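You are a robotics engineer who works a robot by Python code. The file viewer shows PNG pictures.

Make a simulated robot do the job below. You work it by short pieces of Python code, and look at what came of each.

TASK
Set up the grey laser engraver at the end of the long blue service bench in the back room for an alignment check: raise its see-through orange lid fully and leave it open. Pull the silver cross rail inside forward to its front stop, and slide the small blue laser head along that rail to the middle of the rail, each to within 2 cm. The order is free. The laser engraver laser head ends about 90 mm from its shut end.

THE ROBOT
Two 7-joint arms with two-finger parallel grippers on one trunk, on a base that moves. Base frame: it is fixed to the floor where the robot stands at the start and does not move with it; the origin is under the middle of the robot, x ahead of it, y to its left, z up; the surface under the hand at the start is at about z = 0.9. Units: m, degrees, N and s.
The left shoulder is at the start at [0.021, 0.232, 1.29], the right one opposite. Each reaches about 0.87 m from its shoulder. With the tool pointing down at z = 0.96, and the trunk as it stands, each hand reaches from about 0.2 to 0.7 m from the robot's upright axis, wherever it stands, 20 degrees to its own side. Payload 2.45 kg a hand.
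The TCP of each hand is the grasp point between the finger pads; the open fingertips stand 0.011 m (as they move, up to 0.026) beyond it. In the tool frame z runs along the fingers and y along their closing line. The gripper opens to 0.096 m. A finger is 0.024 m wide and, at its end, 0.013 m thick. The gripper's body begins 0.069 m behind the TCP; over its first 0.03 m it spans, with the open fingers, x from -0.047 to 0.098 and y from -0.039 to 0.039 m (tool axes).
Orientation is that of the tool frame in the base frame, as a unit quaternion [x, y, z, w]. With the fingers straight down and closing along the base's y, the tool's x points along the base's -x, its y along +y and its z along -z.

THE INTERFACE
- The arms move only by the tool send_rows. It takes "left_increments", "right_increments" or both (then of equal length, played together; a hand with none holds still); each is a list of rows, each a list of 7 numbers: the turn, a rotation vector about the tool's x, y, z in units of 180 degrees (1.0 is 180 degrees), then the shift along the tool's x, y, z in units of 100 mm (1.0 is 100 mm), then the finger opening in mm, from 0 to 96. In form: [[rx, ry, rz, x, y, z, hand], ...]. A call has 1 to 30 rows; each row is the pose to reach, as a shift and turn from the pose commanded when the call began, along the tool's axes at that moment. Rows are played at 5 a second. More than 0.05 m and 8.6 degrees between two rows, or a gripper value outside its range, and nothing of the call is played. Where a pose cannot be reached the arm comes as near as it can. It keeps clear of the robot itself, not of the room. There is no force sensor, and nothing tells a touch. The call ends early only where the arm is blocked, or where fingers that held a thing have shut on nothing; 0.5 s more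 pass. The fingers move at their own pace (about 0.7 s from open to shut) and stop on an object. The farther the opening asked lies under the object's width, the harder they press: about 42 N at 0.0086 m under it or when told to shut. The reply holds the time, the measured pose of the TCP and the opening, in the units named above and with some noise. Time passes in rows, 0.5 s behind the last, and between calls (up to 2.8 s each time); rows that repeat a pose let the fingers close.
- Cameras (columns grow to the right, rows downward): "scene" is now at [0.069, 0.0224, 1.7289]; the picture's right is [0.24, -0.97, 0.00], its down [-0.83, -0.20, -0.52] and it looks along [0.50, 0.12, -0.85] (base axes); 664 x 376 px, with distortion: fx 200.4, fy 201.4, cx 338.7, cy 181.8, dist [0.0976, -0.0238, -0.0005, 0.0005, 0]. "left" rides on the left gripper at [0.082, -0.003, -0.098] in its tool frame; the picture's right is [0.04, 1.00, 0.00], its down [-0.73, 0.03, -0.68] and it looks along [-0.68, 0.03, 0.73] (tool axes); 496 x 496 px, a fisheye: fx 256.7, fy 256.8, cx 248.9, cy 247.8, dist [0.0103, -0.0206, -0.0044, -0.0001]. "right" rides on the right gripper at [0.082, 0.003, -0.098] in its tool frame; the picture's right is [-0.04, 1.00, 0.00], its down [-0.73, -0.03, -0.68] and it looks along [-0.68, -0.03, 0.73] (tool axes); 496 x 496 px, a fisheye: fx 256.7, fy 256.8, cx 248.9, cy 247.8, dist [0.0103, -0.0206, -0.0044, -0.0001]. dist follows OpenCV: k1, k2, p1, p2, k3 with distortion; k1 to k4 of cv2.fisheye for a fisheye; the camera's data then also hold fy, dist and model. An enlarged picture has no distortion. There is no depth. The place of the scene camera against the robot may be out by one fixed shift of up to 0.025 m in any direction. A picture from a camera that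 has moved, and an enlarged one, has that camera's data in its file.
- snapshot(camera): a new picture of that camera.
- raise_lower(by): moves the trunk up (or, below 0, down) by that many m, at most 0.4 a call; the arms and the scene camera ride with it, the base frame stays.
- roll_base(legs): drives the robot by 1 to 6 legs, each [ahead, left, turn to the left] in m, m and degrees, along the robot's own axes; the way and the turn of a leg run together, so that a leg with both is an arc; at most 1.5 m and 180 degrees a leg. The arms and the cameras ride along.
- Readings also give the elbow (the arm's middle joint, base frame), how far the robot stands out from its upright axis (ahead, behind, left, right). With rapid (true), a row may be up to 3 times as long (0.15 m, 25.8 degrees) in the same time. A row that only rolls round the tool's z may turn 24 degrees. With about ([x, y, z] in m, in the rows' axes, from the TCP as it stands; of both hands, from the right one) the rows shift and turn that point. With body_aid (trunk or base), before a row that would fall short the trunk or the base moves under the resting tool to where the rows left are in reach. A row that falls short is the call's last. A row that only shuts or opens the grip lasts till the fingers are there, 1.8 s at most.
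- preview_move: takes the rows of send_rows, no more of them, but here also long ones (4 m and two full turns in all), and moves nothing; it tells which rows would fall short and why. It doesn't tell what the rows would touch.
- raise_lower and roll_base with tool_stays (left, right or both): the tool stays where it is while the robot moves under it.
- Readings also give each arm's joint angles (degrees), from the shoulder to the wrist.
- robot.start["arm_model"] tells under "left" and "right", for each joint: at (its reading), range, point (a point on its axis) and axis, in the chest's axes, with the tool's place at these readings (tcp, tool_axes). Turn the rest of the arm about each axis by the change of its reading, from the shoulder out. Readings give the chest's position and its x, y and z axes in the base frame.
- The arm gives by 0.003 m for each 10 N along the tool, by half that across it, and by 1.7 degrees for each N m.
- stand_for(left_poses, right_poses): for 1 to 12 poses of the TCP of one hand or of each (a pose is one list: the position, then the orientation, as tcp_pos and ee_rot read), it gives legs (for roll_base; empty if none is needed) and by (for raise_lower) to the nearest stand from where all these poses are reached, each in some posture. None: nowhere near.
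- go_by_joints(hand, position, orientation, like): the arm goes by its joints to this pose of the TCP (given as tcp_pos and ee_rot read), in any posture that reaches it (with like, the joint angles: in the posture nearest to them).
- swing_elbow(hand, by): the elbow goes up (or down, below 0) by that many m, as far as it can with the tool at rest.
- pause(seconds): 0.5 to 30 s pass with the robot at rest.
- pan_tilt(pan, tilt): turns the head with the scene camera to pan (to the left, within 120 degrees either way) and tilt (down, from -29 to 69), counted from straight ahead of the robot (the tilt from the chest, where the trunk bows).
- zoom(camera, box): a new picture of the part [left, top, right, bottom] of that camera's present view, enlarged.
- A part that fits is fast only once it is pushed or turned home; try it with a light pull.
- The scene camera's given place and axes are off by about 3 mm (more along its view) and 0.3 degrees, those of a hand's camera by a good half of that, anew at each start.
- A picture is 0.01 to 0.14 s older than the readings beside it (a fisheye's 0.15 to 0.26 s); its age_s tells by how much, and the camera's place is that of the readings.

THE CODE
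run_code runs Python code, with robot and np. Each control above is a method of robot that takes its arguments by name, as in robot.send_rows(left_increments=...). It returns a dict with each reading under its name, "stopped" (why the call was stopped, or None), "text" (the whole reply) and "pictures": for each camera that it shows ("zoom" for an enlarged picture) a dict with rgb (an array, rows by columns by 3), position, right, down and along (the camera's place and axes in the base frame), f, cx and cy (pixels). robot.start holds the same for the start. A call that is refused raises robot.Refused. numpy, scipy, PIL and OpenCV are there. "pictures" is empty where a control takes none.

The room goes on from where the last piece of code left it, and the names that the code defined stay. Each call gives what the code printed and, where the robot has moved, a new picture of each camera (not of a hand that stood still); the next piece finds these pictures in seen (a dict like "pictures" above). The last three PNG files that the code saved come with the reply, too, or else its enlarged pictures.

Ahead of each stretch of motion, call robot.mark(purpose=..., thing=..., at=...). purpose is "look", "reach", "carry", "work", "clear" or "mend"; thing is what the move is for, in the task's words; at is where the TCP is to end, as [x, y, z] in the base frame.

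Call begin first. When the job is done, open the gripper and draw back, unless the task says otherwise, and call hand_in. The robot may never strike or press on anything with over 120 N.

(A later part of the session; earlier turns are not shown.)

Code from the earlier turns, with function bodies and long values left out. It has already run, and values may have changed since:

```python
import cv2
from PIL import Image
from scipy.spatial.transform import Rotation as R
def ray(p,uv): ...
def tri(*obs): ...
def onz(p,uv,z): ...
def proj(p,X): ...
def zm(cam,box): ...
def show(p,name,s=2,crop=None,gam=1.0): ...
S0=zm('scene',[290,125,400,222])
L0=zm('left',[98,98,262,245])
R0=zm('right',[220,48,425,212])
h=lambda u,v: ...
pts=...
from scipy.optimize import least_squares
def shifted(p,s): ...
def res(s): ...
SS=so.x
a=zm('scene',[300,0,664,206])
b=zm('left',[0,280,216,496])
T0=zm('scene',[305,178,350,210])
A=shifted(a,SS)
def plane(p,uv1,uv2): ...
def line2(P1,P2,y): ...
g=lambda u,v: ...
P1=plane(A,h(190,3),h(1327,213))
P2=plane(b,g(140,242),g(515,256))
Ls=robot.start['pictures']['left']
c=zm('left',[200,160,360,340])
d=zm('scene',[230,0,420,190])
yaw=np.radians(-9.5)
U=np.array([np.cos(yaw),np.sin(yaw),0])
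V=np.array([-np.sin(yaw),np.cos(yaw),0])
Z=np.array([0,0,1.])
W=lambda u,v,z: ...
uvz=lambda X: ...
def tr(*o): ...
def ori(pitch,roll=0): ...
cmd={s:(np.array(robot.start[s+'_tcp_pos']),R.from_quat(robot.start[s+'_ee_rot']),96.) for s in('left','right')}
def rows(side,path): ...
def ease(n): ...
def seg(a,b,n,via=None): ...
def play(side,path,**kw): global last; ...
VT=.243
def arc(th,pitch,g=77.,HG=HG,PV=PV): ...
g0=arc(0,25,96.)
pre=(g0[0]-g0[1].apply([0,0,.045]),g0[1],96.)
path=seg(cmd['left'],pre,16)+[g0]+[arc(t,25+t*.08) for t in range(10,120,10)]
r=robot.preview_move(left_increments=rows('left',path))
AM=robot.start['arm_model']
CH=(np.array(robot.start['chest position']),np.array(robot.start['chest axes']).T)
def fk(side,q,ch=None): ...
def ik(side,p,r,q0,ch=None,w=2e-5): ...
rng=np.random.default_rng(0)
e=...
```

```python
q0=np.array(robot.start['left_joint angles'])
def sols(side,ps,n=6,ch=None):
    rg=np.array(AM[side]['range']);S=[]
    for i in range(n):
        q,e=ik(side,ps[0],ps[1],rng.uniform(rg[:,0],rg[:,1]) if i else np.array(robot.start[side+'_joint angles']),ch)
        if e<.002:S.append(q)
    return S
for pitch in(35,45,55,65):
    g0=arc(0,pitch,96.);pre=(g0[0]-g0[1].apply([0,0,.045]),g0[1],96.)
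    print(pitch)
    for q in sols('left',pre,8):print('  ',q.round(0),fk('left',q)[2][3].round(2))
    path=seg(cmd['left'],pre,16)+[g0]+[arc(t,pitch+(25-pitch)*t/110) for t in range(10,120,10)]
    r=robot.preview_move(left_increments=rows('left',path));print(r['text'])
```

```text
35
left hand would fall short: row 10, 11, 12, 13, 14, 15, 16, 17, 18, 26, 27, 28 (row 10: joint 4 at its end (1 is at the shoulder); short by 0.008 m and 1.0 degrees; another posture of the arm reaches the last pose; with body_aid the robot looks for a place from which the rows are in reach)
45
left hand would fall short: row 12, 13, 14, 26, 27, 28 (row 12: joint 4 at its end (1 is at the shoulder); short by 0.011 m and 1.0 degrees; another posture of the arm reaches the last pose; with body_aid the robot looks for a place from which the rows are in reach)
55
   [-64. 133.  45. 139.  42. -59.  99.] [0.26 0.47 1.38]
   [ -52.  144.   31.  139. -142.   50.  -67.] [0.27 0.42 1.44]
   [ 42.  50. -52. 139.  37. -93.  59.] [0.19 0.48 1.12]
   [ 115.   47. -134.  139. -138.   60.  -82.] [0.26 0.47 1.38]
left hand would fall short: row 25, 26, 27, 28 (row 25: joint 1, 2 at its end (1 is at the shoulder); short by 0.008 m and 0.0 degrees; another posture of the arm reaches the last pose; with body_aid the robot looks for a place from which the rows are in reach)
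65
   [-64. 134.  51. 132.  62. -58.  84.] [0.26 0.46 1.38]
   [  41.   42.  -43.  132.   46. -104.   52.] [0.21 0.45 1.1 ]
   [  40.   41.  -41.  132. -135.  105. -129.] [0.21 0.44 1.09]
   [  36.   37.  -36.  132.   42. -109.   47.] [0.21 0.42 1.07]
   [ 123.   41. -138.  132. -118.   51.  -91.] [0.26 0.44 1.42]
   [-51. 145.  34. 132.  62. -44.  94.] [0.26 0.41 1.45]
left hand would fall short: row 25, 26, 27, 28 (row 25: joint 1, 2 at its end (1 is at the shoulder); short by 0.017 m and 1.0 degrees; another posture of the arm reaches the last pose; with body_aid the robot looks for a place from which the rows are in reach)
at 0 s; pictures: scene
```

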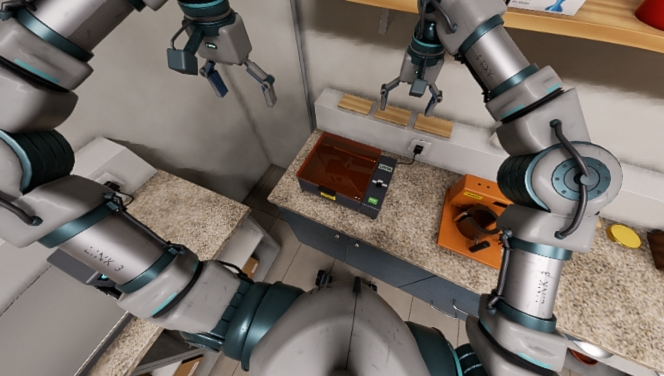

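```python
g0=arc(0,55,96.);pre=(g0[0]+W(-.012,0,.065),ori(58),96.)
qp,e=ik('left',pre[0],pre[1],np.array([42,50,-52,139,37,-93,59.]));print(qp.round(0),e,uvz(pre[0]))
for s in np.linspace(0,1,11):
    P,Q,js=fk('left',q0+(qp-q0)*s);print(round(s,1),uvz(P),uvz(Q[:,2]).round(2),js[3].round(2))
q=qp
for t in range(0,120,10):
    ps=arc(t,55-25*t/105);q,e=ik('left',ps[0],ps[1],q);js=fk('left',q)[2];print(t,q.round(0),round(e,4),js[3].round(2),uvz(js[5]))
```

```text
[ 47.  47. -49. 136.  45. -98.  57.] 2.159856850876367e-06 [0.3964 0.243  1.0786]
0.0 [0.3297 0.356  1.4822] [ 0.  0. -1.] [0.12 0.42 1.56]
0.1 [0.3034 0.4477 1.4478] [ 0.02  0.06 -1.  ] [0.09 0.47 1.53]
0.2 [0.275  0.519  1.3956] [ 0.01  0.09 -1.  ] [0.06 0.51 1.49]
0.3 [0.2534 0.5656 1.3298] [-0.01  0.1  -0.99] [0.04 0.54 1.44]
0.4 [0.2449 0.5856 1.2577] [-0.03  0.11 -0.99] [0.04 0.56 1.39]
0.5 [0.2523 0.5791 1.1874] [-0.03  0.12 -0.99] [0.04 0.57 1.33]
0.6 [0.275  0.5481 1.1271] [ 0.01  0.13 -0.99] [0.06 0.57 1.27]
0.7 [0.3085 0.495  1.0834] [ 0.09  0.14 -0.99] [0.09 0.56 1.22]
0.8 [0.3458 0.4233 1.0603] [ 0.21  0.13 -0.97] [0.13 0.54 1.18]
0.9 [0.3782 0.3375 1.0594] [ 0.36  0.09 -0.93] [0.17 0.51 1.15]
1.0 [0.3964 0.243  1.0786] [ 0.53 -0.   -0.85] [0.22 0.47 1.13]
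0 [ 40.  48. -54. 132.  32. -87.  56.] 0.0 [0.19 0.47 1.11] [0.2899 0.243  1.1828]
10 [ 43.  47. -50. 134.  36. -92.  56.] 0.0 [0.21 0.47 1.12] [0.2893 0.243  1.2288]
20 [ 49.  45. -47. 134.  40. -96.  54.] 0.0 [0.23 0.46 1.14] [0.2977 0.243  1.2725]
30 [  53.   40.  -42.  130.   42. -100.   51.] 0.0 [0.25 0.44 1.14] [0.3147 0.243  1.3125]
40 [  58.   36.  -39.  125.   42. -102.   47.] 0.0 [0.28 0.42 1.15] [0.3395 0.243  1.3475]
50 [  63.   32.  -39.  117.   41. -100.   43.] 0.0 [0.3  0.4  1.17] [0.3712 0.243  1.3761]
60 [ 67.  28. -39. 108.  38. -97.  38.] 0.0 [0.32 0.38 1.19] [0.4087 0.2431 1.3973]
70 [ 71.  24. -40.  97.  36. -92.  34.] 0.0 [0.33 0.35 1.2 ] [0.4507 0.2431 1.4104]
80 [ 74.  20. -40.  85.  34. -84.  29.] 0.0 [0.34 0.33 1.22] [0.4957 0.2431 1.4146]
90 [ 77.  14. -40.  71.  31. -76.  24.] 0.0 [0.35 0.3  1.23] [0.5422 0.2431 1.4097]
100 [ 80.   8. -39.  54.  29. -64.  19.] 0.0 [0.36 0.26 1.25] [0.5886 0.2431 1.3956]
110 [ 87.  -0. -39.  27.  31. -47.  11.] 0.0 [0.36 0.21 1.3 ] [0.6334 0.2431 1.3725]
at 0 s; pictures: none, as the robot has not moved
```

```python
robot.mark(purpose='reach',thing='orange lid of the laser engraver (its front tab)',at=g0[0].round(4).tolist())
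r=robot.go_by_joints(hand='left',position=pre[0].tolist(),orientation=pre[1].as_quat().tolist(),like=qp.tolist())
print(r['text']);cmd['left']=pre;print(pre[0],pre[1].as_quat())
```

```text
Traceback (most recent call last):
  File "code10", line 2, in <module>
    r=robot.go_by_joints(hand='left',position=pre[0].tolist(),orientation=pre[1].as_quat().tolist(),like=qp.tolist())
Refused: it found no way there; nothing moved
at 0 s; pictures: scene
```

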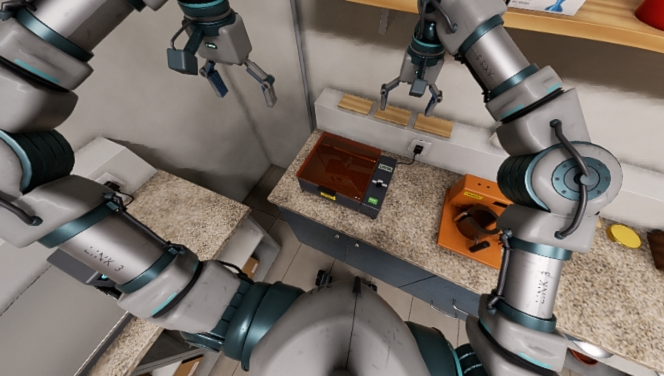

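```python
def dev(qa,qb,side='left'):
    Ps=np.array([fk(side,qa+(qb-qa)*s)[0] for s in np.linspace(0,1,15)]);d=Ps[-1]-Ps[0];L=np.linalg.norm(d);d/=L
    t=np.clip((Ps-Ps[0])@d,0,L)
    return np.linalg.norm(Ps-Ps[0]-np.outer(t,d),axis=1).max().round(3),(min(Ps[0,2],Ps[-1,2])-Ps[:,2].min()).round(3)
for ps in (pre,(W(.39,.27,1.17),ori(62),96),(W(.39,.29,1.25),ori(62),96)):
    print(uvz(ps[0]))
    for s in([47,47,-49,136,45,-98,57],[40,60,-40,135,55,-98,65],[20,70,-20,135,62,-98,70],[0,75,0,135,65,-98,70],[-20,90,20,135,65,-90,75]):
        q,e=ik('left',ps[0],ps[1],np.array(s,float));print('  ',q.round(0),round(e,4),fk('left',q)[2][3].round(2),dev(q0,q))
```

```text
[0.3964 0.243  1.0786]
   [ 47.  47. -49. 136.  45. -98.  57.] 0.0 [0.22 0.47 1.13] (np.float64(0.315), np.float64(0.021))
   [ 47.  47. -49. 136.  45. -98.  57.] 0.0 [0.22 0.47 1.13] (np.float64(0.315), np.float64(0.022))
   [  42.   43.  -43.  136.   42. -102.   53.] 0.0 [0.21 0.45 1.11] (np.float64(0.316), np.float64(0.026))
   [  37.   39.  -37.  136.   40. -105.   49.] 0.0 [0.21 0.44 1.08] (np.float64(0.318), np.float64(0.03))
   [-58. 134.  46. 136.  55. -56.  91.] 0.0 [0.25 0.46 1.41] (np.float64(0.111), np.float64(0.0))
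[0.39 0.27 1.17]
   [  59.   47.  -40.  133.   64. -109.   55.] 0.0 [0.24 0.47 1.18] (np.float64(0.28), np.float64(0.022))
   [  59.   48.  -41.  133.   64. -109.   56.] 0.0 [0.24 0.47 1.18] (np.float64(0.28), np.float64(0.021))
   [  55.   44.  -35.  133.   62. -113.   53.] 0.0 [0.25 0.46 1.16] (np.float64(0.283), np.float64(0.025))
   [  55.   44.  -35.  133.   62. -113.   53.] 0.0 [0.25 0.46 1.16] (np.float64(0.283), np.float64(0.025))
   [-41. 129.  47. 133.  82. -58.  71.] 0.0 [0.19 0.49 1.45] (np.float64(0.068), np.float64(0.0))
[0.39 0.29 1.25]
   [  72.   49.  -39.  128.   76. -113.   55.] 0.0 [0.26 0.48 1.24] (np.float64(0.268), np.float64(0.031))
   [  72.   49.  -39.  128.   76. -113.   55.] 0.0 [0.26 0.48 1.24] (np.float64(0.268), np.float64(0.031))
   [  72.   49.  -39.  128.   76. -113.   55.] 0.0 [0.26 0.48 1.24] (np.float64(0.268), np.float64(0.031))
   [  72.   49.  -39.  128.   76. -113.   55.] 0.0 [0.26 0.48 1.24] (np.float64(0.268), np.float64(0.031))
   [-32. 126.  51. 128.  97. -65.  57.] 0.0 [0.16 0.5  1.46] (np.float64(0.042), np.float64(0.0))
at 0 s; pictures: none, as the robot has not moved
```

```python
out=[]
for u in(.28,.31,.34):
  for v in(.32,.36,.40):
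    for z in(1.12,1.18):
        ps=(W(u,v,z),ori(62),96.)
        q,e=ik('left',ps[0],ps[1],np.array([35,72,-30,135,70,-100,65.]))
        if e<.002 and q[1]<85: print(u,v,z,q.round(0),dev(q0,q),round(np.linalg.norm(ps[0]-cmd['left'][0])+np.linalg.norm(ps[0]-pre[0]),3))
print(cmd['left'])
```

```text
0.31 0.36 1.18 [ 42.  76. -20. 142.  79. -94.  47.] (np.float64(0.173), np.float64(0.0)) 0.477
0.34 0.32 1.12 [ 41.  64. -32. 142.  63. -96.  51.] (np.float64(0.23), np.float64(0.002)) 0.465
0.34 0.32 1.18 [  52.   61.  -30.  140.   73. -104.   52.] (np.float64(0.223), np.float64(0.005)) 0.44
0.34 0.36 1.12 [ 36.  72. -27. 139.  67. -88.  46.] (np.float64(0.203), np.float64(0.0)) 0.495
0.34 0.36 1.18 [ 46.  69. -24. 137.  76. -98.  45.] (np.float64(0.199), np.float64(0.0)) 0.463
0.34 0.4 1.12 [ 32.  82. -26. 135.  72. -77.  40.] (np.float64(0.178), np.float64(0.0)) 0.533
0.34 0.4 1.18 [ 40.  77. -20. 133.  79. -90.  38.] (np.float64(0.172), np.float64(0.0)) 0.496
(array([0.3893, 0.3004, 1.4784]), Rotation.from_matrix(array([[-0.999998, -0.002   ,  0.000002],
                            [-0.002   ,  0.999996, -0.002   ],
                            [ 0.000002, -0.002   , -0.999998]])), 96.0)
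at 0 s; pictures: none, as the robot has not moved
```

```python
mid=(W(.34,.39,1.19),ori(62),96.)
qm,e=ik('left',mid[0],mid[1],np.array([42,75,-21,134,79,-92,40.]));print(qm.round(0),dev(q0,qm))
robot.mark(purpose='reach',thing='orange lid of the laser engraver (its front tab)',at=g0[0].round(4).tolist())
r=robot.go_by_joints(hand='left',position=mid[0].tolist(),orientation=mid[1].as_quat().tolist(),like=qm.tolist())
print(r['text']);cmd['left']=mid
p1=seg(mid,pre,8)
pv=robot.preview_move(left_increments=rows('left',p1+[g0]+[arc(t,55-25*t/105) for t in range(10,120,10)]));print(pv['text'])
if not r['stopped'] and np.linalg.norm(np.array(r['left_tcp_pos'])-mid[0])<.005 and r['left_joint angles'][1]<88:
    play('left',p1)
```

```text
[ 44.  74. -21. 134.  79. -94.  40.] (np.float64(0.18), np.float64(0.0))
time: 2.8
left_tcp_pos: [0.4005, 0.329, 1.1886]
left_ee_rot: [0.079, 0.968, -0.022, 0.239]
left_grip_width: 0.096
left_joint angles: [44.5, 74.0, -20.8, 134.4, 79.4, -94.8, 40.6]
left_elbow: [0.1161, 0.5588, 1.2322]
right_tcp_pos: [0.521, -0.0351, 1.4121]
right_ee_rot: [-0.001, 1.0, -0.001, -0.001]
right_grip_width: 0.0958
right_joint angles: [126.1, 4.8, -94.7, 48.2, -61.3, 112.0, -132.5]
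right_elbow: [0.3046, -0.2335, 1.4901]
trunk travel left (down, up): [-0.457, 0.11]
robot x, y, heading: [-0.0002, 0.0023, 0.3]
stands out: [0.575, 0.276, 0.64, 0.3]
chest position: [0.0058, 0.0032, 1.2886]
chest axes: [[1.0, -0.0001, -0.0094], [0.0001, 1.0, -0.0023], [0.0094, 0.0023, 1.0]]
head pan, tilt: [13.8, 58.5]
every row is in reach
stopped None tcp [0.3972 0.2443 1.078 ] err [ 0.0008  0.0013 -0.0006] rot err [ 0.04 -0.05 -0.32] grip 0.096 q [44.9, 45.3, -45.7, 136.5, 43.9, -100.8, 55.9] elbow [0.2176, 0.4603, 1.1228] chest [0.0054, 0.0029, 1.2896]
at 6 s; pictures: scene, left
```

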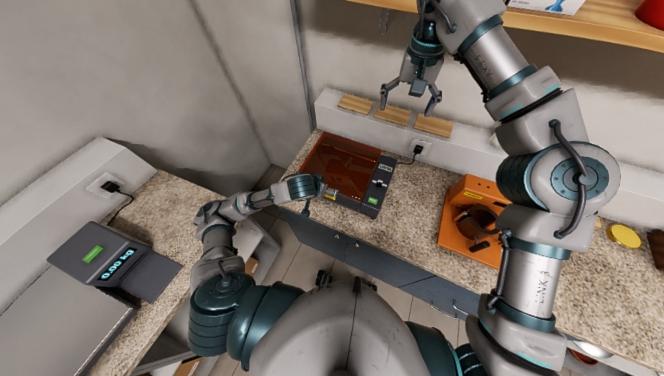

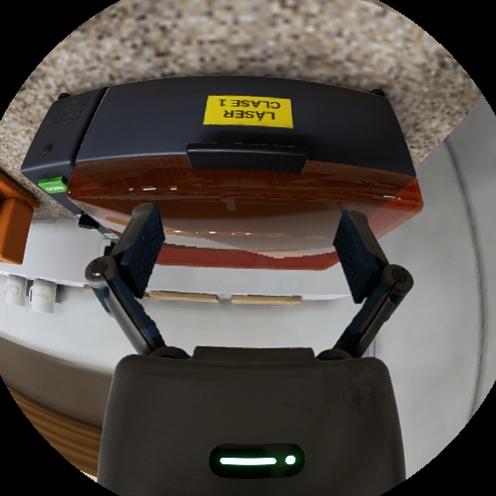

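```python
L1=zm('left',[172,85,324,205]);show(L1,'a.png',2,gam=.55)
L1f=seen['left']
def overlay(p,Xs,name,s=2,gam=.6):
    a=(255*(p['rgb']/255.)**gam).astype(np.uint8);a=cv2.resize(a,None,fx=s,fy=s,interpolation=cv2.INTER_CUBIC)
    for X in Xs:
        u,v=(proj(p,X)+.5)*s-.5;cv2.circle(a,(int(round(u)),int(round(v))),3,(0,255,0),1)
    Image.fromarray(a).save(name)
overlay(L1,[W(u,v,1.0104) for u in(.407,.431) for v in(.2035,.283)],'a.png')
R1=zm('right',[315,45,395,105]);overlay(R1,[W(u,v,1.0104) for u in(.407,.431) for v in(.2035,.283)],'b.png')
```

```text
at 6 s; pictures: a.png, b.png
```

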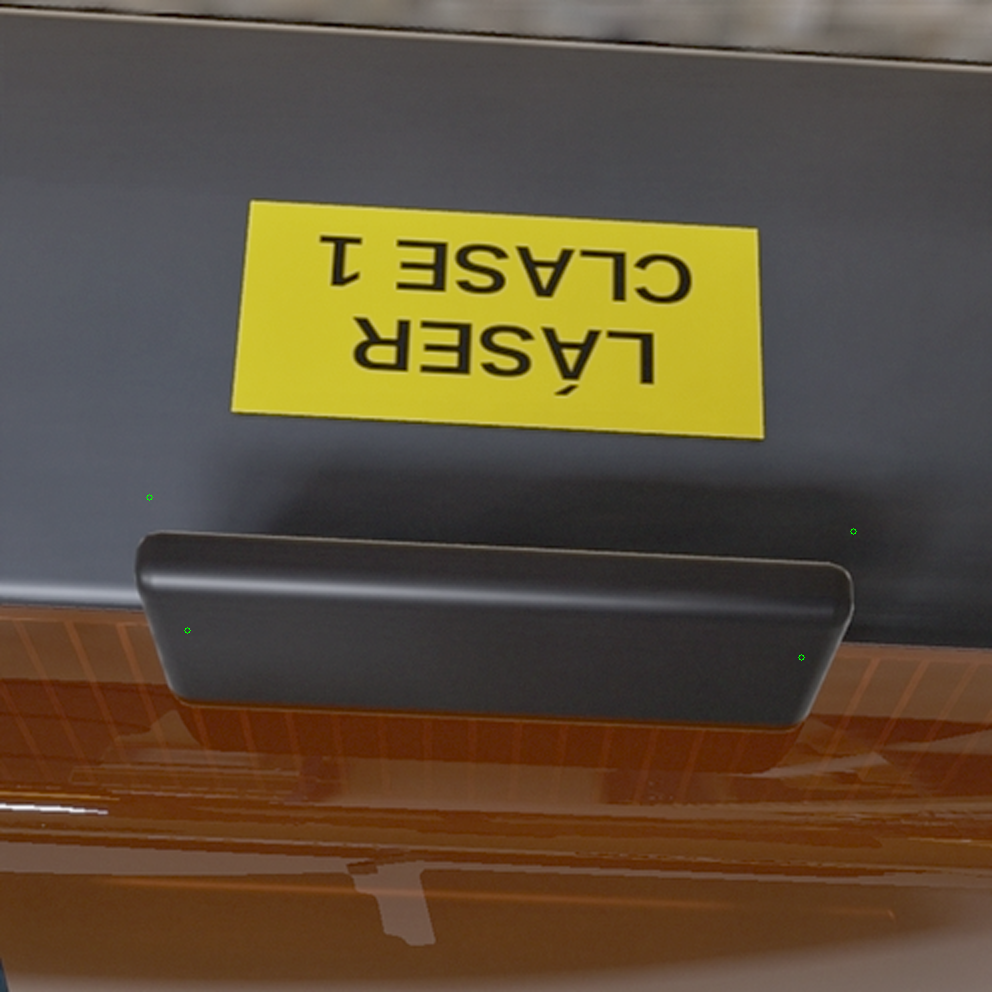

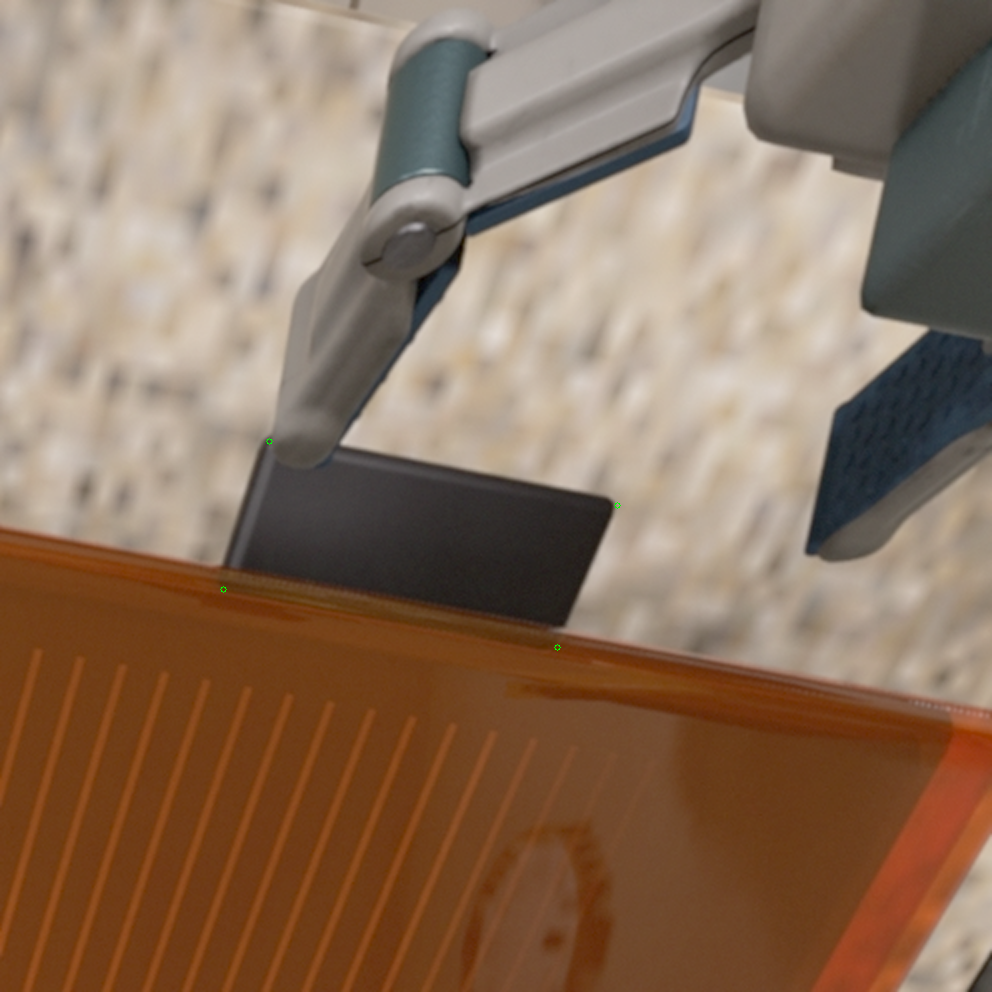

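```python
S0s=shifted(S0,SS)
print('FR top',tr((L1,h(137,580)),(L0,h(525,258))),tr((L1,h(137,580)),(R0,h(448,324))))
print('FL top',tr((L1,h(855,611)),(L0,h(714,299))),tr((L1,h(855,611)),(R1,h(614,500))))
print('BR top',tr((L1,h(176,699)),(L0,h(524,314))))
print('BL top',tr((L1,h(806,726)),(L0,h(711,356))))
T0s=shifted(T0,SS)
print('label BL',tr((L1,h(758,228)),(T0s,h(508,392))),'BR',tr((L1,h(251,201)),(T0s,h(845,524))))
def onu(p,uv,u):
    o,d=ray(p,uv);return uvz(o+d*(u-o@U)/(d@U))
def onv(p,uv,v):
    o,d=ray(p,uv);return uvz(o+d*(v-o@V)/(d@V))
print('tab bottom',onu(L1,h(500,546),.408),'top',onu(L1,h(500,600),.408),'body top',onu(L1,h(100,606),.432),onu(L1,h(900,645),.432),'lid top',onu(L1,h(500,850),.434))
print('label',onu(L1,h(758,228),.431),onu(L1,h(251,201),.431),'body bottom',onu(L1,h(500,38),.433))
print(uvz(L1['position']))
```

```text
FR top (array([0.4042, 0.2057, 1.0231]), [0.0017, 0.0017]) (array([0.408 , 0.2014, 1.0196]), [0.0015, 0.0015])
FL top (array([0.4045, 0.2833, 1.0221]), [0.0014, 0.0014]) (array([0.407 , 0.2804, 1.0197]), [0.0027, 0.0027])
BR top (array([0.4255, 0.2056, 1.0238]), [0.0013, 0.0013])
BL top (array([0.4269, 0.2839, 1.0223]), [0.0016, 0.0016])
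label BL (array([0.4178, 0.2742, 0.9541]), [0.0019, 0.0019]) BR (array([0.4226, 0.2063, 0.9466]), [0.0027, 0.0027])
tab bottom [0.408  0.243  1.0138] top [0.408  0.2432 1.0209] body top [0.432  0.1918 1.0067] [0.432  0.2965 1.0071] lid top [0.434  0.2445 1.0381]
label [0.431  0.2791 0.9399] [0.431  0.2067 0.94  ] body bottom [0.433  0.2412 0.9039]
[0.2745 0.2406 1.1203]
at 6 s; pictures: none, as the robot has not moved
```

```python
print(onu(L1,h(136,570),.408),onu(L1,h(855,600),.408))
HG=np.array([.708,1.008]);PV=np.array([.4115,1.0175]);VT=.2428
g0=arc(0,55,96.,HG,PV)
robot.mark(purpose='reach',thing='orange lid of the laser engraver (its front tab)',at=g0[0].round(4).tolist())
play('left',seg(cmd['left'],g0,6))
L2=zm('left',[110,150,390,330]);show(L2,'a.png',2,gam=.55)
R2=zm('right',[315,45,395,105]);show(R2,'b.png',2,gam=.6)
```

```text
[0.408  0.2027 1.0192] [0.408  0.2832 1.0188]
stopped None tcp [0.4078 0.2431 1.0241] err [0.0009 0.0003 0.    ] rot err [0.13 0.21 0.32] grip 0.096 q [37.8, 46.4, -49.9, 133.5, 32.8, -90.7, 54.3] elbow [0.1922, 0.466, 1.1018] chest [0.0055, 0.0029, 1.2896]
at 7 s; pictures: scene, left, a.png, b.png
```

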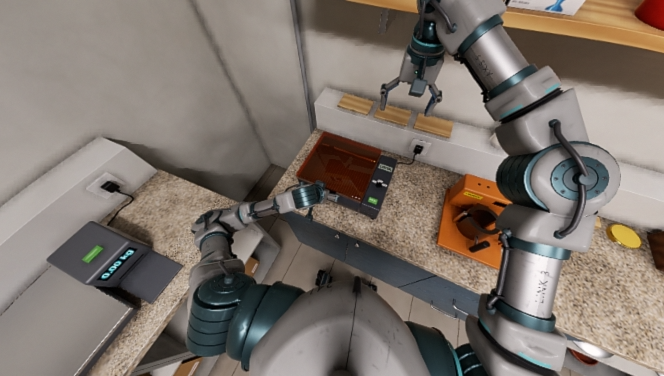

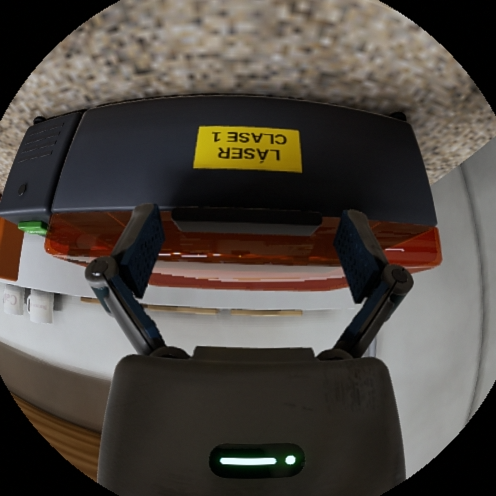

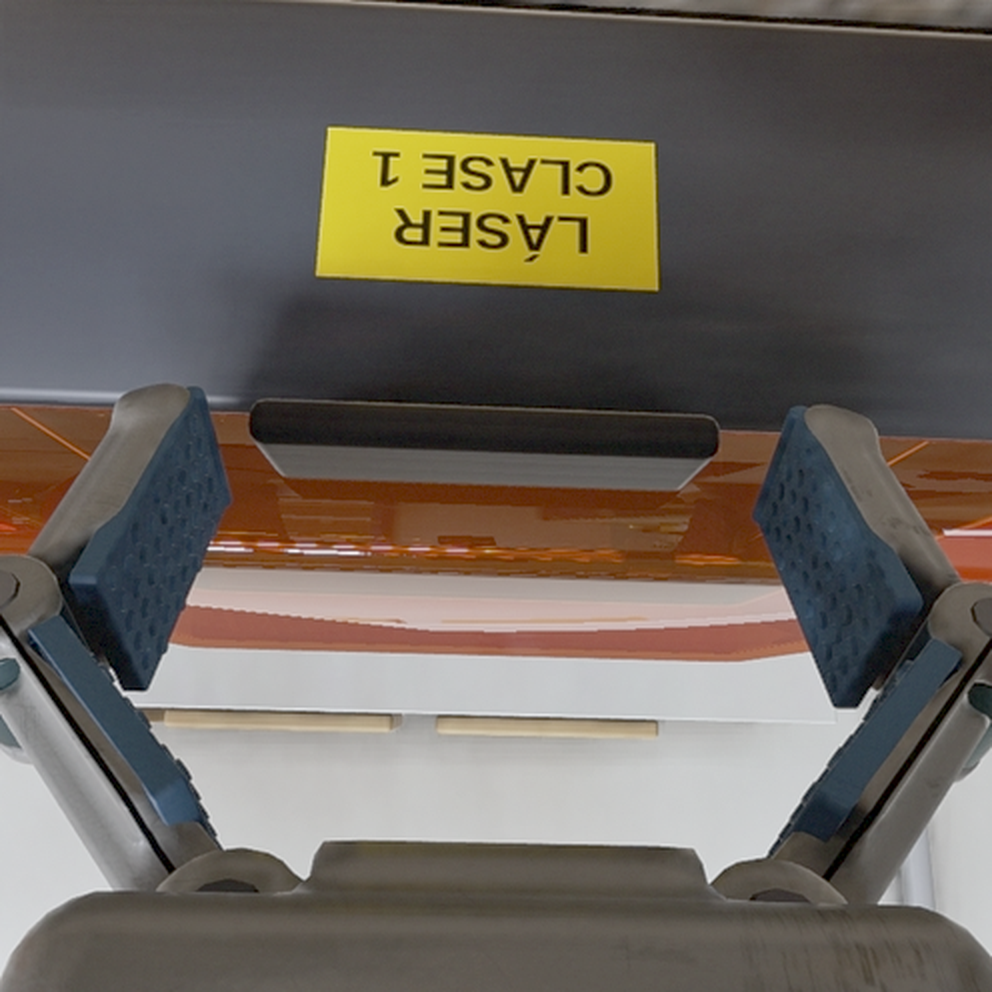

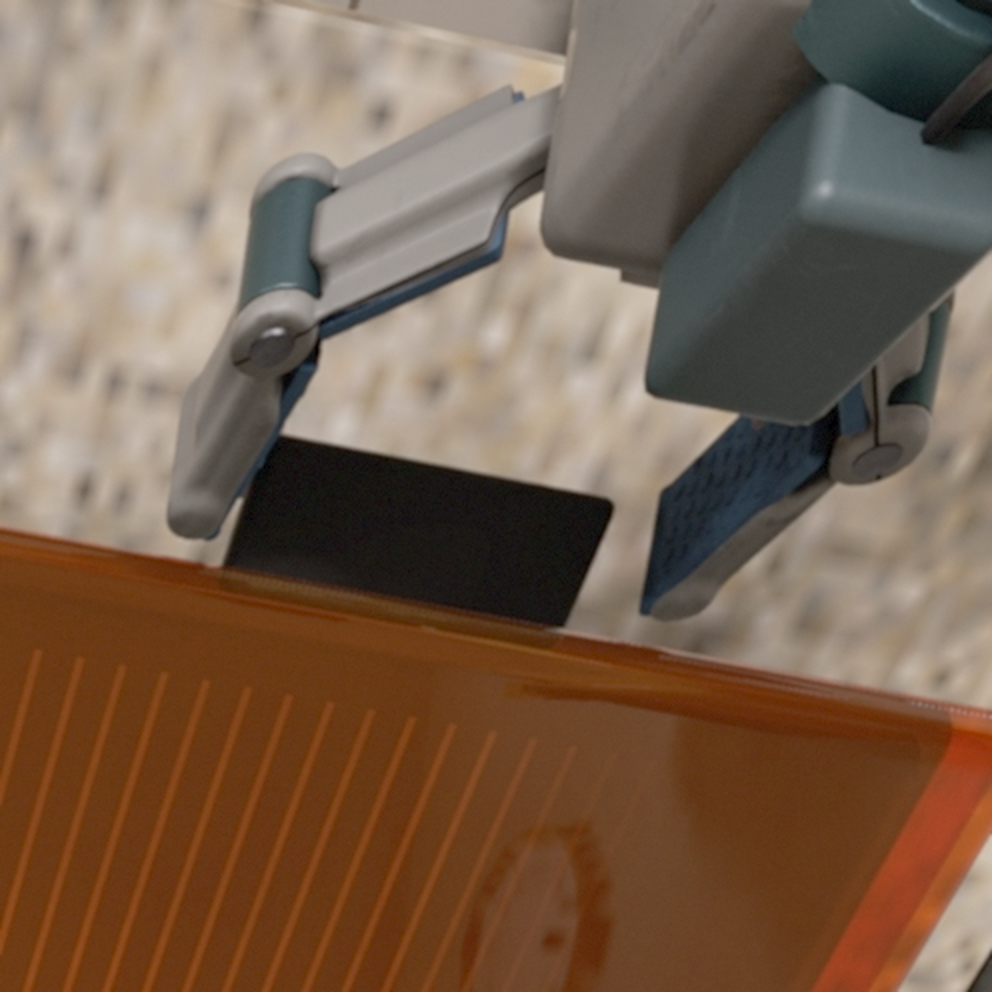

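```python
for a_,b_ in(((758,228),(655,142)),((251,201),(328,127)),((232,411),(316,276)),((764,438),(658,291)),((137,580),(250,438)),((855,611),(719,455)),((176,699),(284,476)),((806,726),(678,492))):
    print(tr((L1,h(*a_)),(L2,h(*b_))))
print('body top',onu(L2,h(235,409),.430),'lid top',onu(L2,h(500,572),.433))
play('left',[(g0[0],g0[1],77.)])
L3=zm('left',[110,150,390,330]);show(L3,'a.png',2,gam=.55)
R3=zm('right',[315,45,395,105]);show(R3,'b.png',2,gam=.6)
```

```text
(array([0.4363, 0.281 , 0.9336]), [0.0005, 0.0005])
(array([0.4406, 0.2052, 0.9292]), [0.0006, 0.0006])
(array([0.4401, 0.2052, 0.9679]), [0.0006, 0.0006])
(array([0.4368, 0.2809, 0.9707]), [0.0005, 0.0005])
(array([0.4175, 0.2009, 1.0136]), [0.0006, 0.0006])
(array([0.4145, 0.2855, 1.0153]), [0.0003, 0.0003])
(array([0.4421, 0.2011, 1.0136]), [0.0008, 0.0008])
(array([0.4386, 0.2851, 1.0157]), [0.0002, 0.0002])
body top [0.43   0.1942 1.0035] lid top [0.433  0.2477 1.0345]
stopped None tcp [0.4065 0.2412 1.0259] err [-0.0004 -0.0016  0.0018] rot err [0.31 0.04 0.15] grip 0.0803 q [37.7, 46.4, -49.7, 133.7, 33.1, -90.6, 54.5] elbow [0.1908, 0.4657, 1.0982] chest [0.0056, 0.001, 1.2892]
at 8 s; pictures: scene, left, a.png, b.png
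```

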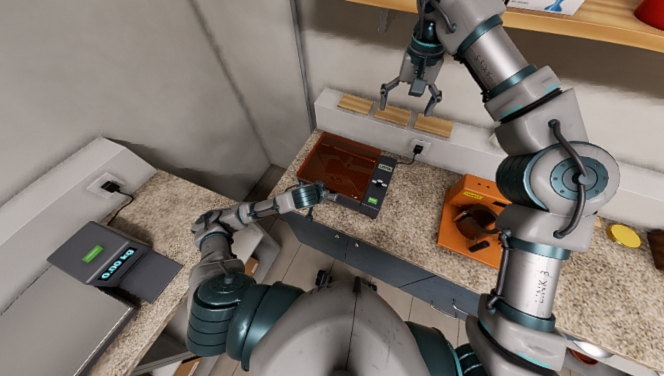

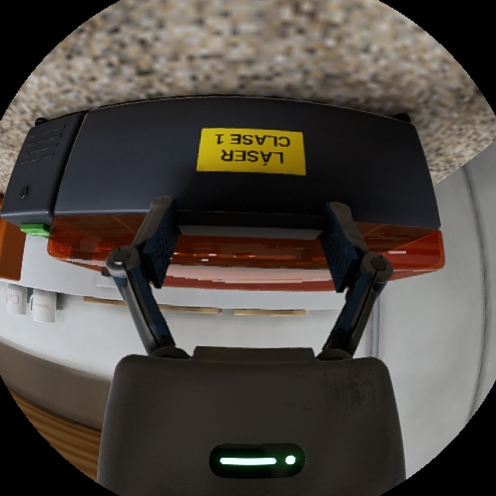

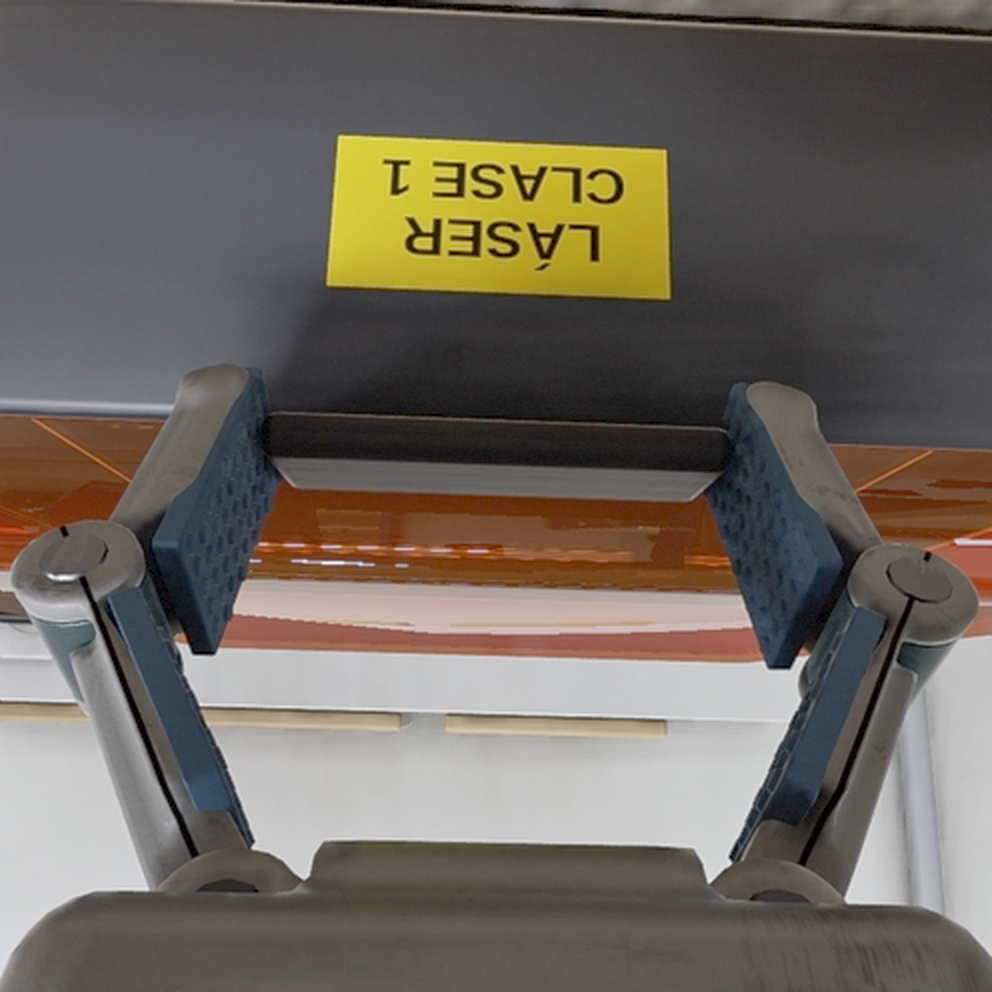

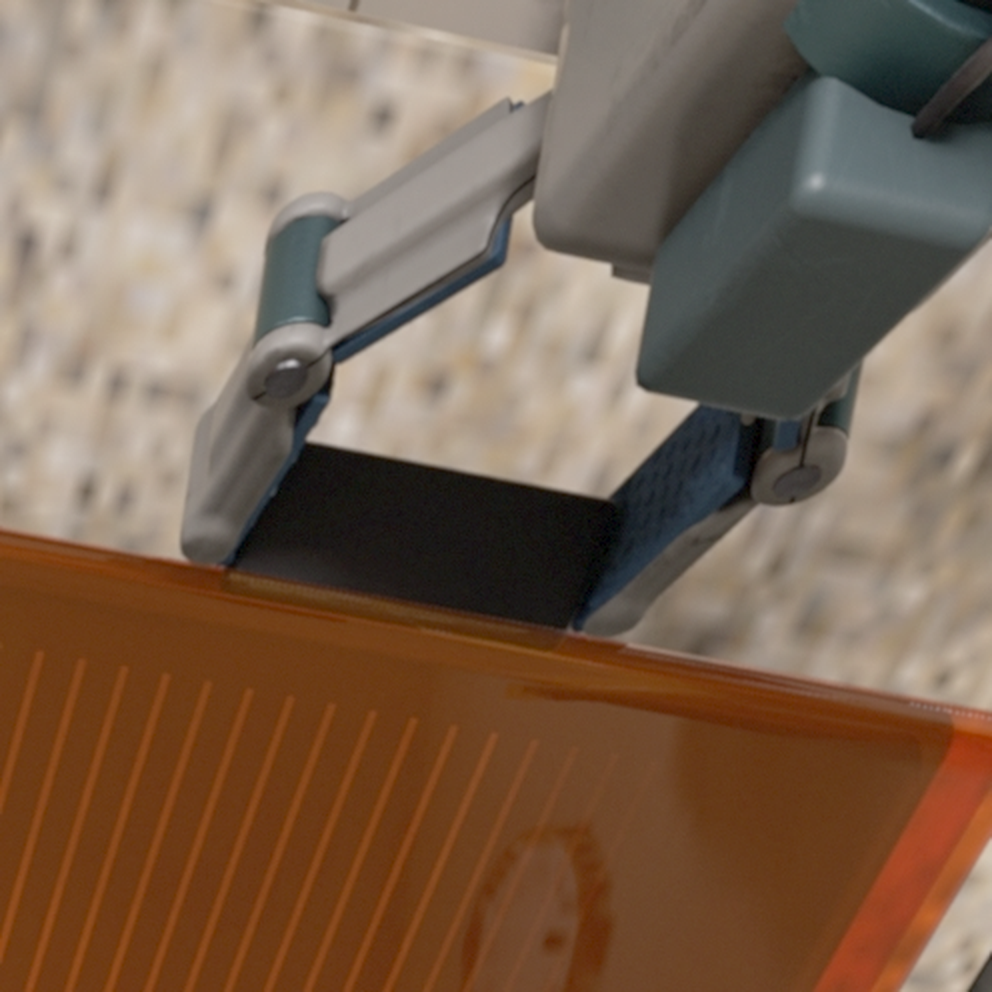

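```python
def intool(p,uvR,uvL,w=.080,r=None,side='left'):
    r=r or last;P=np.array(r[side+'_tcp_pos']);Q=R.from_quat(r[side+'_ee_rot'])
    o,d1=ray(p,h(*uvR));_,d2=ray(p,h(*uvL));y=Q.apply([0,1,0])
    t=np.linalg.lstsq(np.c_[-d1,d2],w*y,rcond=None)[0];M=o+(d1*t[0]+d2*t[1])/2
    return Q.inv().apply(M-P).round(4),uvz(M)
print('tab tip mid',intool(L3,(265,432),(731,450)))
print('tab root top',intool(L3,(296,487),(692,503)))
print('pad tip near',intool(L3,(261,369),(733,384)))
print('pad root near',intool(L3,(180,541),(816,563)))
print('pad root far',intool(L3,(216,653),(769,668)))
print('open pad tip near',intool(L2,(204,388),(790,406),.096),'far',intool(L2,(232,500),(752,517),.096))
```

```text
tab tip mid (array([0.0024, 0.0015, 0.0088]), array([0.4095, 0.2427, 1.0173]))
tab root top (array([-0.0195,  0.0018,  0.0203]), array([0.4341, 0.2428, 1.0204]))
pad tip near (array([0.0114, 0.001 , 0.0149]), array([0.4056, 0.2421, 1.0072]))
pad root near (array([ 0.0133,  0.0009, -0.0293]), array([0.3788, 0.2422, 1.0423]))
pad root far (array([-0.0085,  0.001 , -0.0296]), array([0.3965, 0.2423, 1.055 ]))
open pad tip near (array([0.0123, 0.0049, 0.0103]), array([0.4023, 0.2461, 1.0104])) far (array([-0.0117,  0.005 ,  0.01  ]), array([0.4218, 0.2461, 1.0244]))
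at 8 s; pictures: none, as the robot has not moved
```

```python
HG=np.array([.710,1.006]);PV=np.array([.4155,1.0173])
def arc2(th,pitch=None,g=77.,dr=0):
    pitch=55-23*th/105 if pitch is None else pitch
    a=np.radians(th);d=PV-HG+np.array([-dr,0]);s=min(th/50,1)
    off=np.array([-.003,0,.0105])*(1-s)+np.array([0,0,.006])*s
    u=HG[0]+d[0]*np.cos(a)+d[1]*np.sin(a);z=HG[1]-d[0]*np.sin(a)+d[1]*np.cos(a)
    r=ori(pitch);return (W(u,VT,z)-r.apply(off),r,g)
robot.mark(purpose='work',thing='orange lid of the laser engraver',at=arc2(100)[0].round(4).tolist())
play('left',[arc2(35*s) for s in ease(11)])
L4=zm('left',[110,150,390,330]);show(L4,'a.png',2,gam=.55)
R4=zm('right',[240,55,450,225]);show(R4,'b.png',2,gam=.6)
S4=shifted(zm('scene',[280,105,410,222]),SS);show(S4,'c.png',2,gam=.6)
```

```text
stopped None tcp [0.4656 0.241  1.1901] err [-0.004  -0.0018  0.0011] rot err [0.19 0.3  0.15] grip 0.0803 q [58.8, 38.6, -41.9, 127.8, 45.5, -102.5, 50.4] elbow [0.271, 0.4307, 1.1668] chest [0.0047, 0.0004, 1.29]
at 10 s; pictures: scene, left, a.png, b.png, c.png
```

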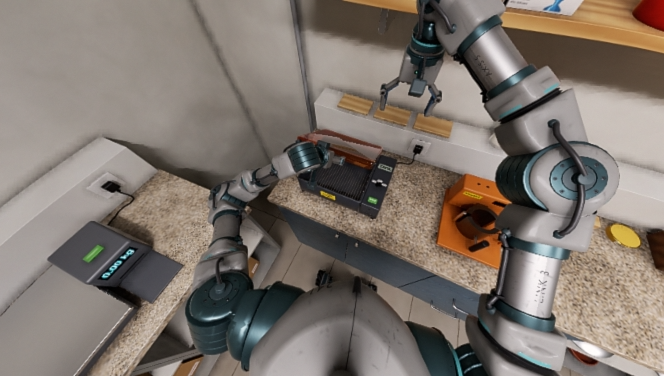

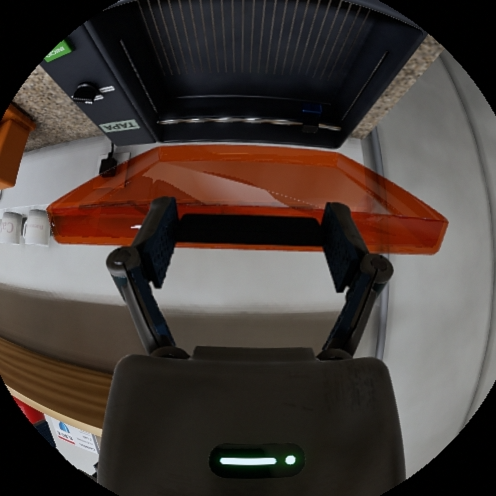

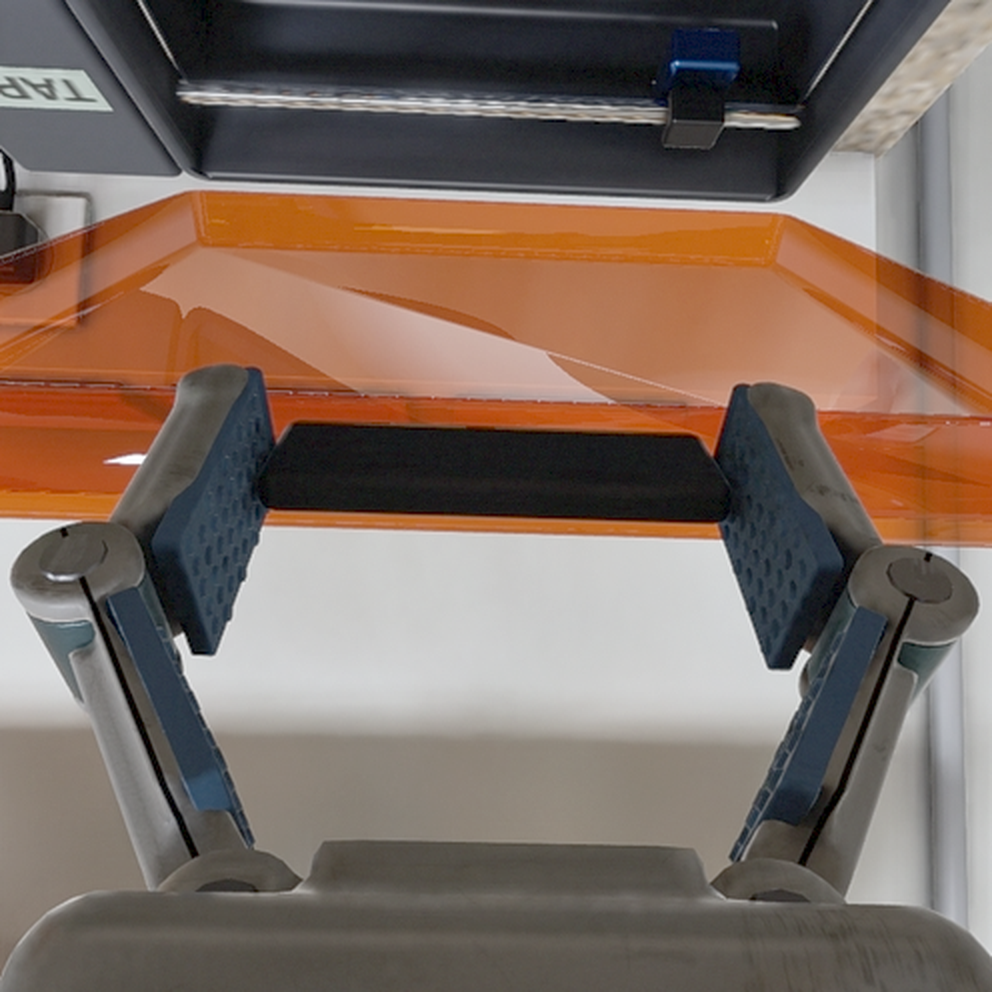

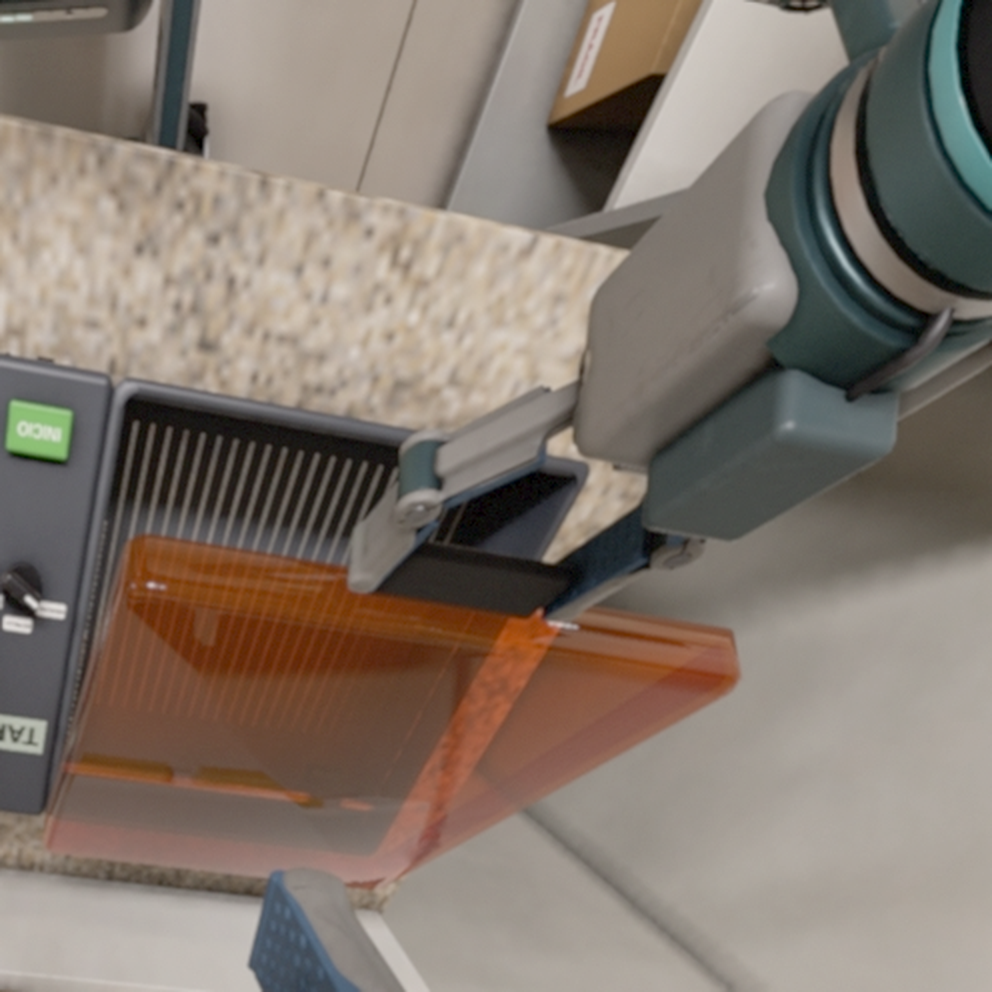

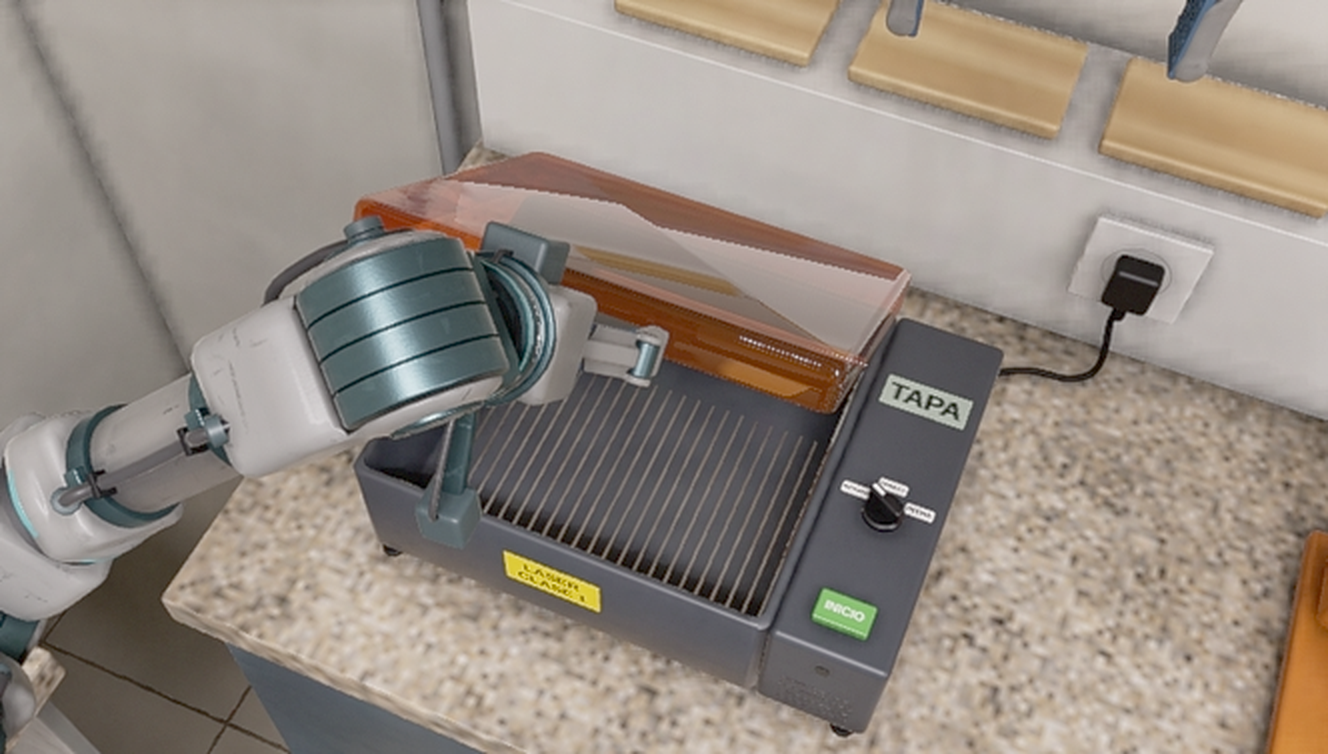

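```python
print('tab tip mid',intool(L4,(260,490),(730,503)))
print('tab root bottom',intool(L4,(291,422),(699,436)))
print('lid rear bottom',intool(L4,(188,190),(788,214),.298))
print('lid rear top',intool(L4,(192,247),(782,269),.296))
print('body rear top',intool(L4,(186,177),(790,202),.298))
print(uvz(L4['position']))
for nm,uv in(('body rear top',(490,187)),('lid rear bottom',(490,201)),('lid rear top',(490,257))):
    print(nm,[onu(L4,h(*uv),u) for u in(.69,.70,.71,.72)])
print('lid BR top now',onv(S4,h(911,273),.093),'before',onv(S0s,h(951,191),.093))
print('lid FL top R4',onv(R4,h(740,682),.393),'bottom',onv(R4,h(734,630),.393),'before',onv(R0,h(789,452),.393))
print('lid BL top R4',onv(R4,h(385,886),.393),'before',onv(R0,h(521,917),.393))
L4b=zm('left',[130,70,380,190]);show(L4b,'a.png',2,gam=.55)
L4c=zm('left',[285,85,375,175]);show(L4c,'b.png',2,gam=.5)
S4b=shifted(zm('scene',[360,135,405,175]),SS);show(S4b,'c.png',2,gam=.6)
```

```text
tab tip mid (array([-0.0032,  0.0022,  0.0012]), array([0.4688, 0.2432, 1.1914]))
tab root bottom (array([-0.0065,  0.0024,  0.0253]), array([0.4875, 0.2432, 1.1757]))
lid rear bottom (array([-0.06  ,  0.0034,  0.2918]), array([0.7066, 0.2432, 1.0149]))
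lid rear top (array([-0.082 ,  0.0037,  0.2767]), array([0.7127, 0.2435, 1.041 ]))
body rear top (array([-0.0545,  0.0032,  0.2934]), array([0.7036, 0.2431, 1.0101]))
[0.3385 0.2394 1.2075]
body rear top [array([0.69  , 0.2423, 1.0162]), array([0.7   , 0.2424, 1.0107]), array([0.71  , 0.2425, 1.0053]), array([0.72  , 0.2426, 0.9998])]
lid rear bottom [array([0.69  , 0.2425, 1.0231]), array([0.7   , 0.2426, 1.0178]), array([0.71  , 0.2427, 1.0126]), array([0.72  , 0.2428, 1.0073])]
lid rear top [array([0.69  , 0.2433, 1.0505]), array([0.7   , 0.2434, 1.046 ]), array([0.71  , 0.2435, 1.0416]), array([0.72  , 0.2436, 1.0371])]
lid BR top now [0.7452 0.093  1.0013] before [0.6993 0.093  1.0374]
lid FL top R4 [0.499  0.393  1.1814] bottom [0.4818 0.393  1.1592] before [0.4304 0.393  1.0206]
lid BL top R4 [0.7205 0.393  1.0281] before [0.7091 0.393  1.0236]
at 10 s; pictures: a.png, b.png, c.png
```

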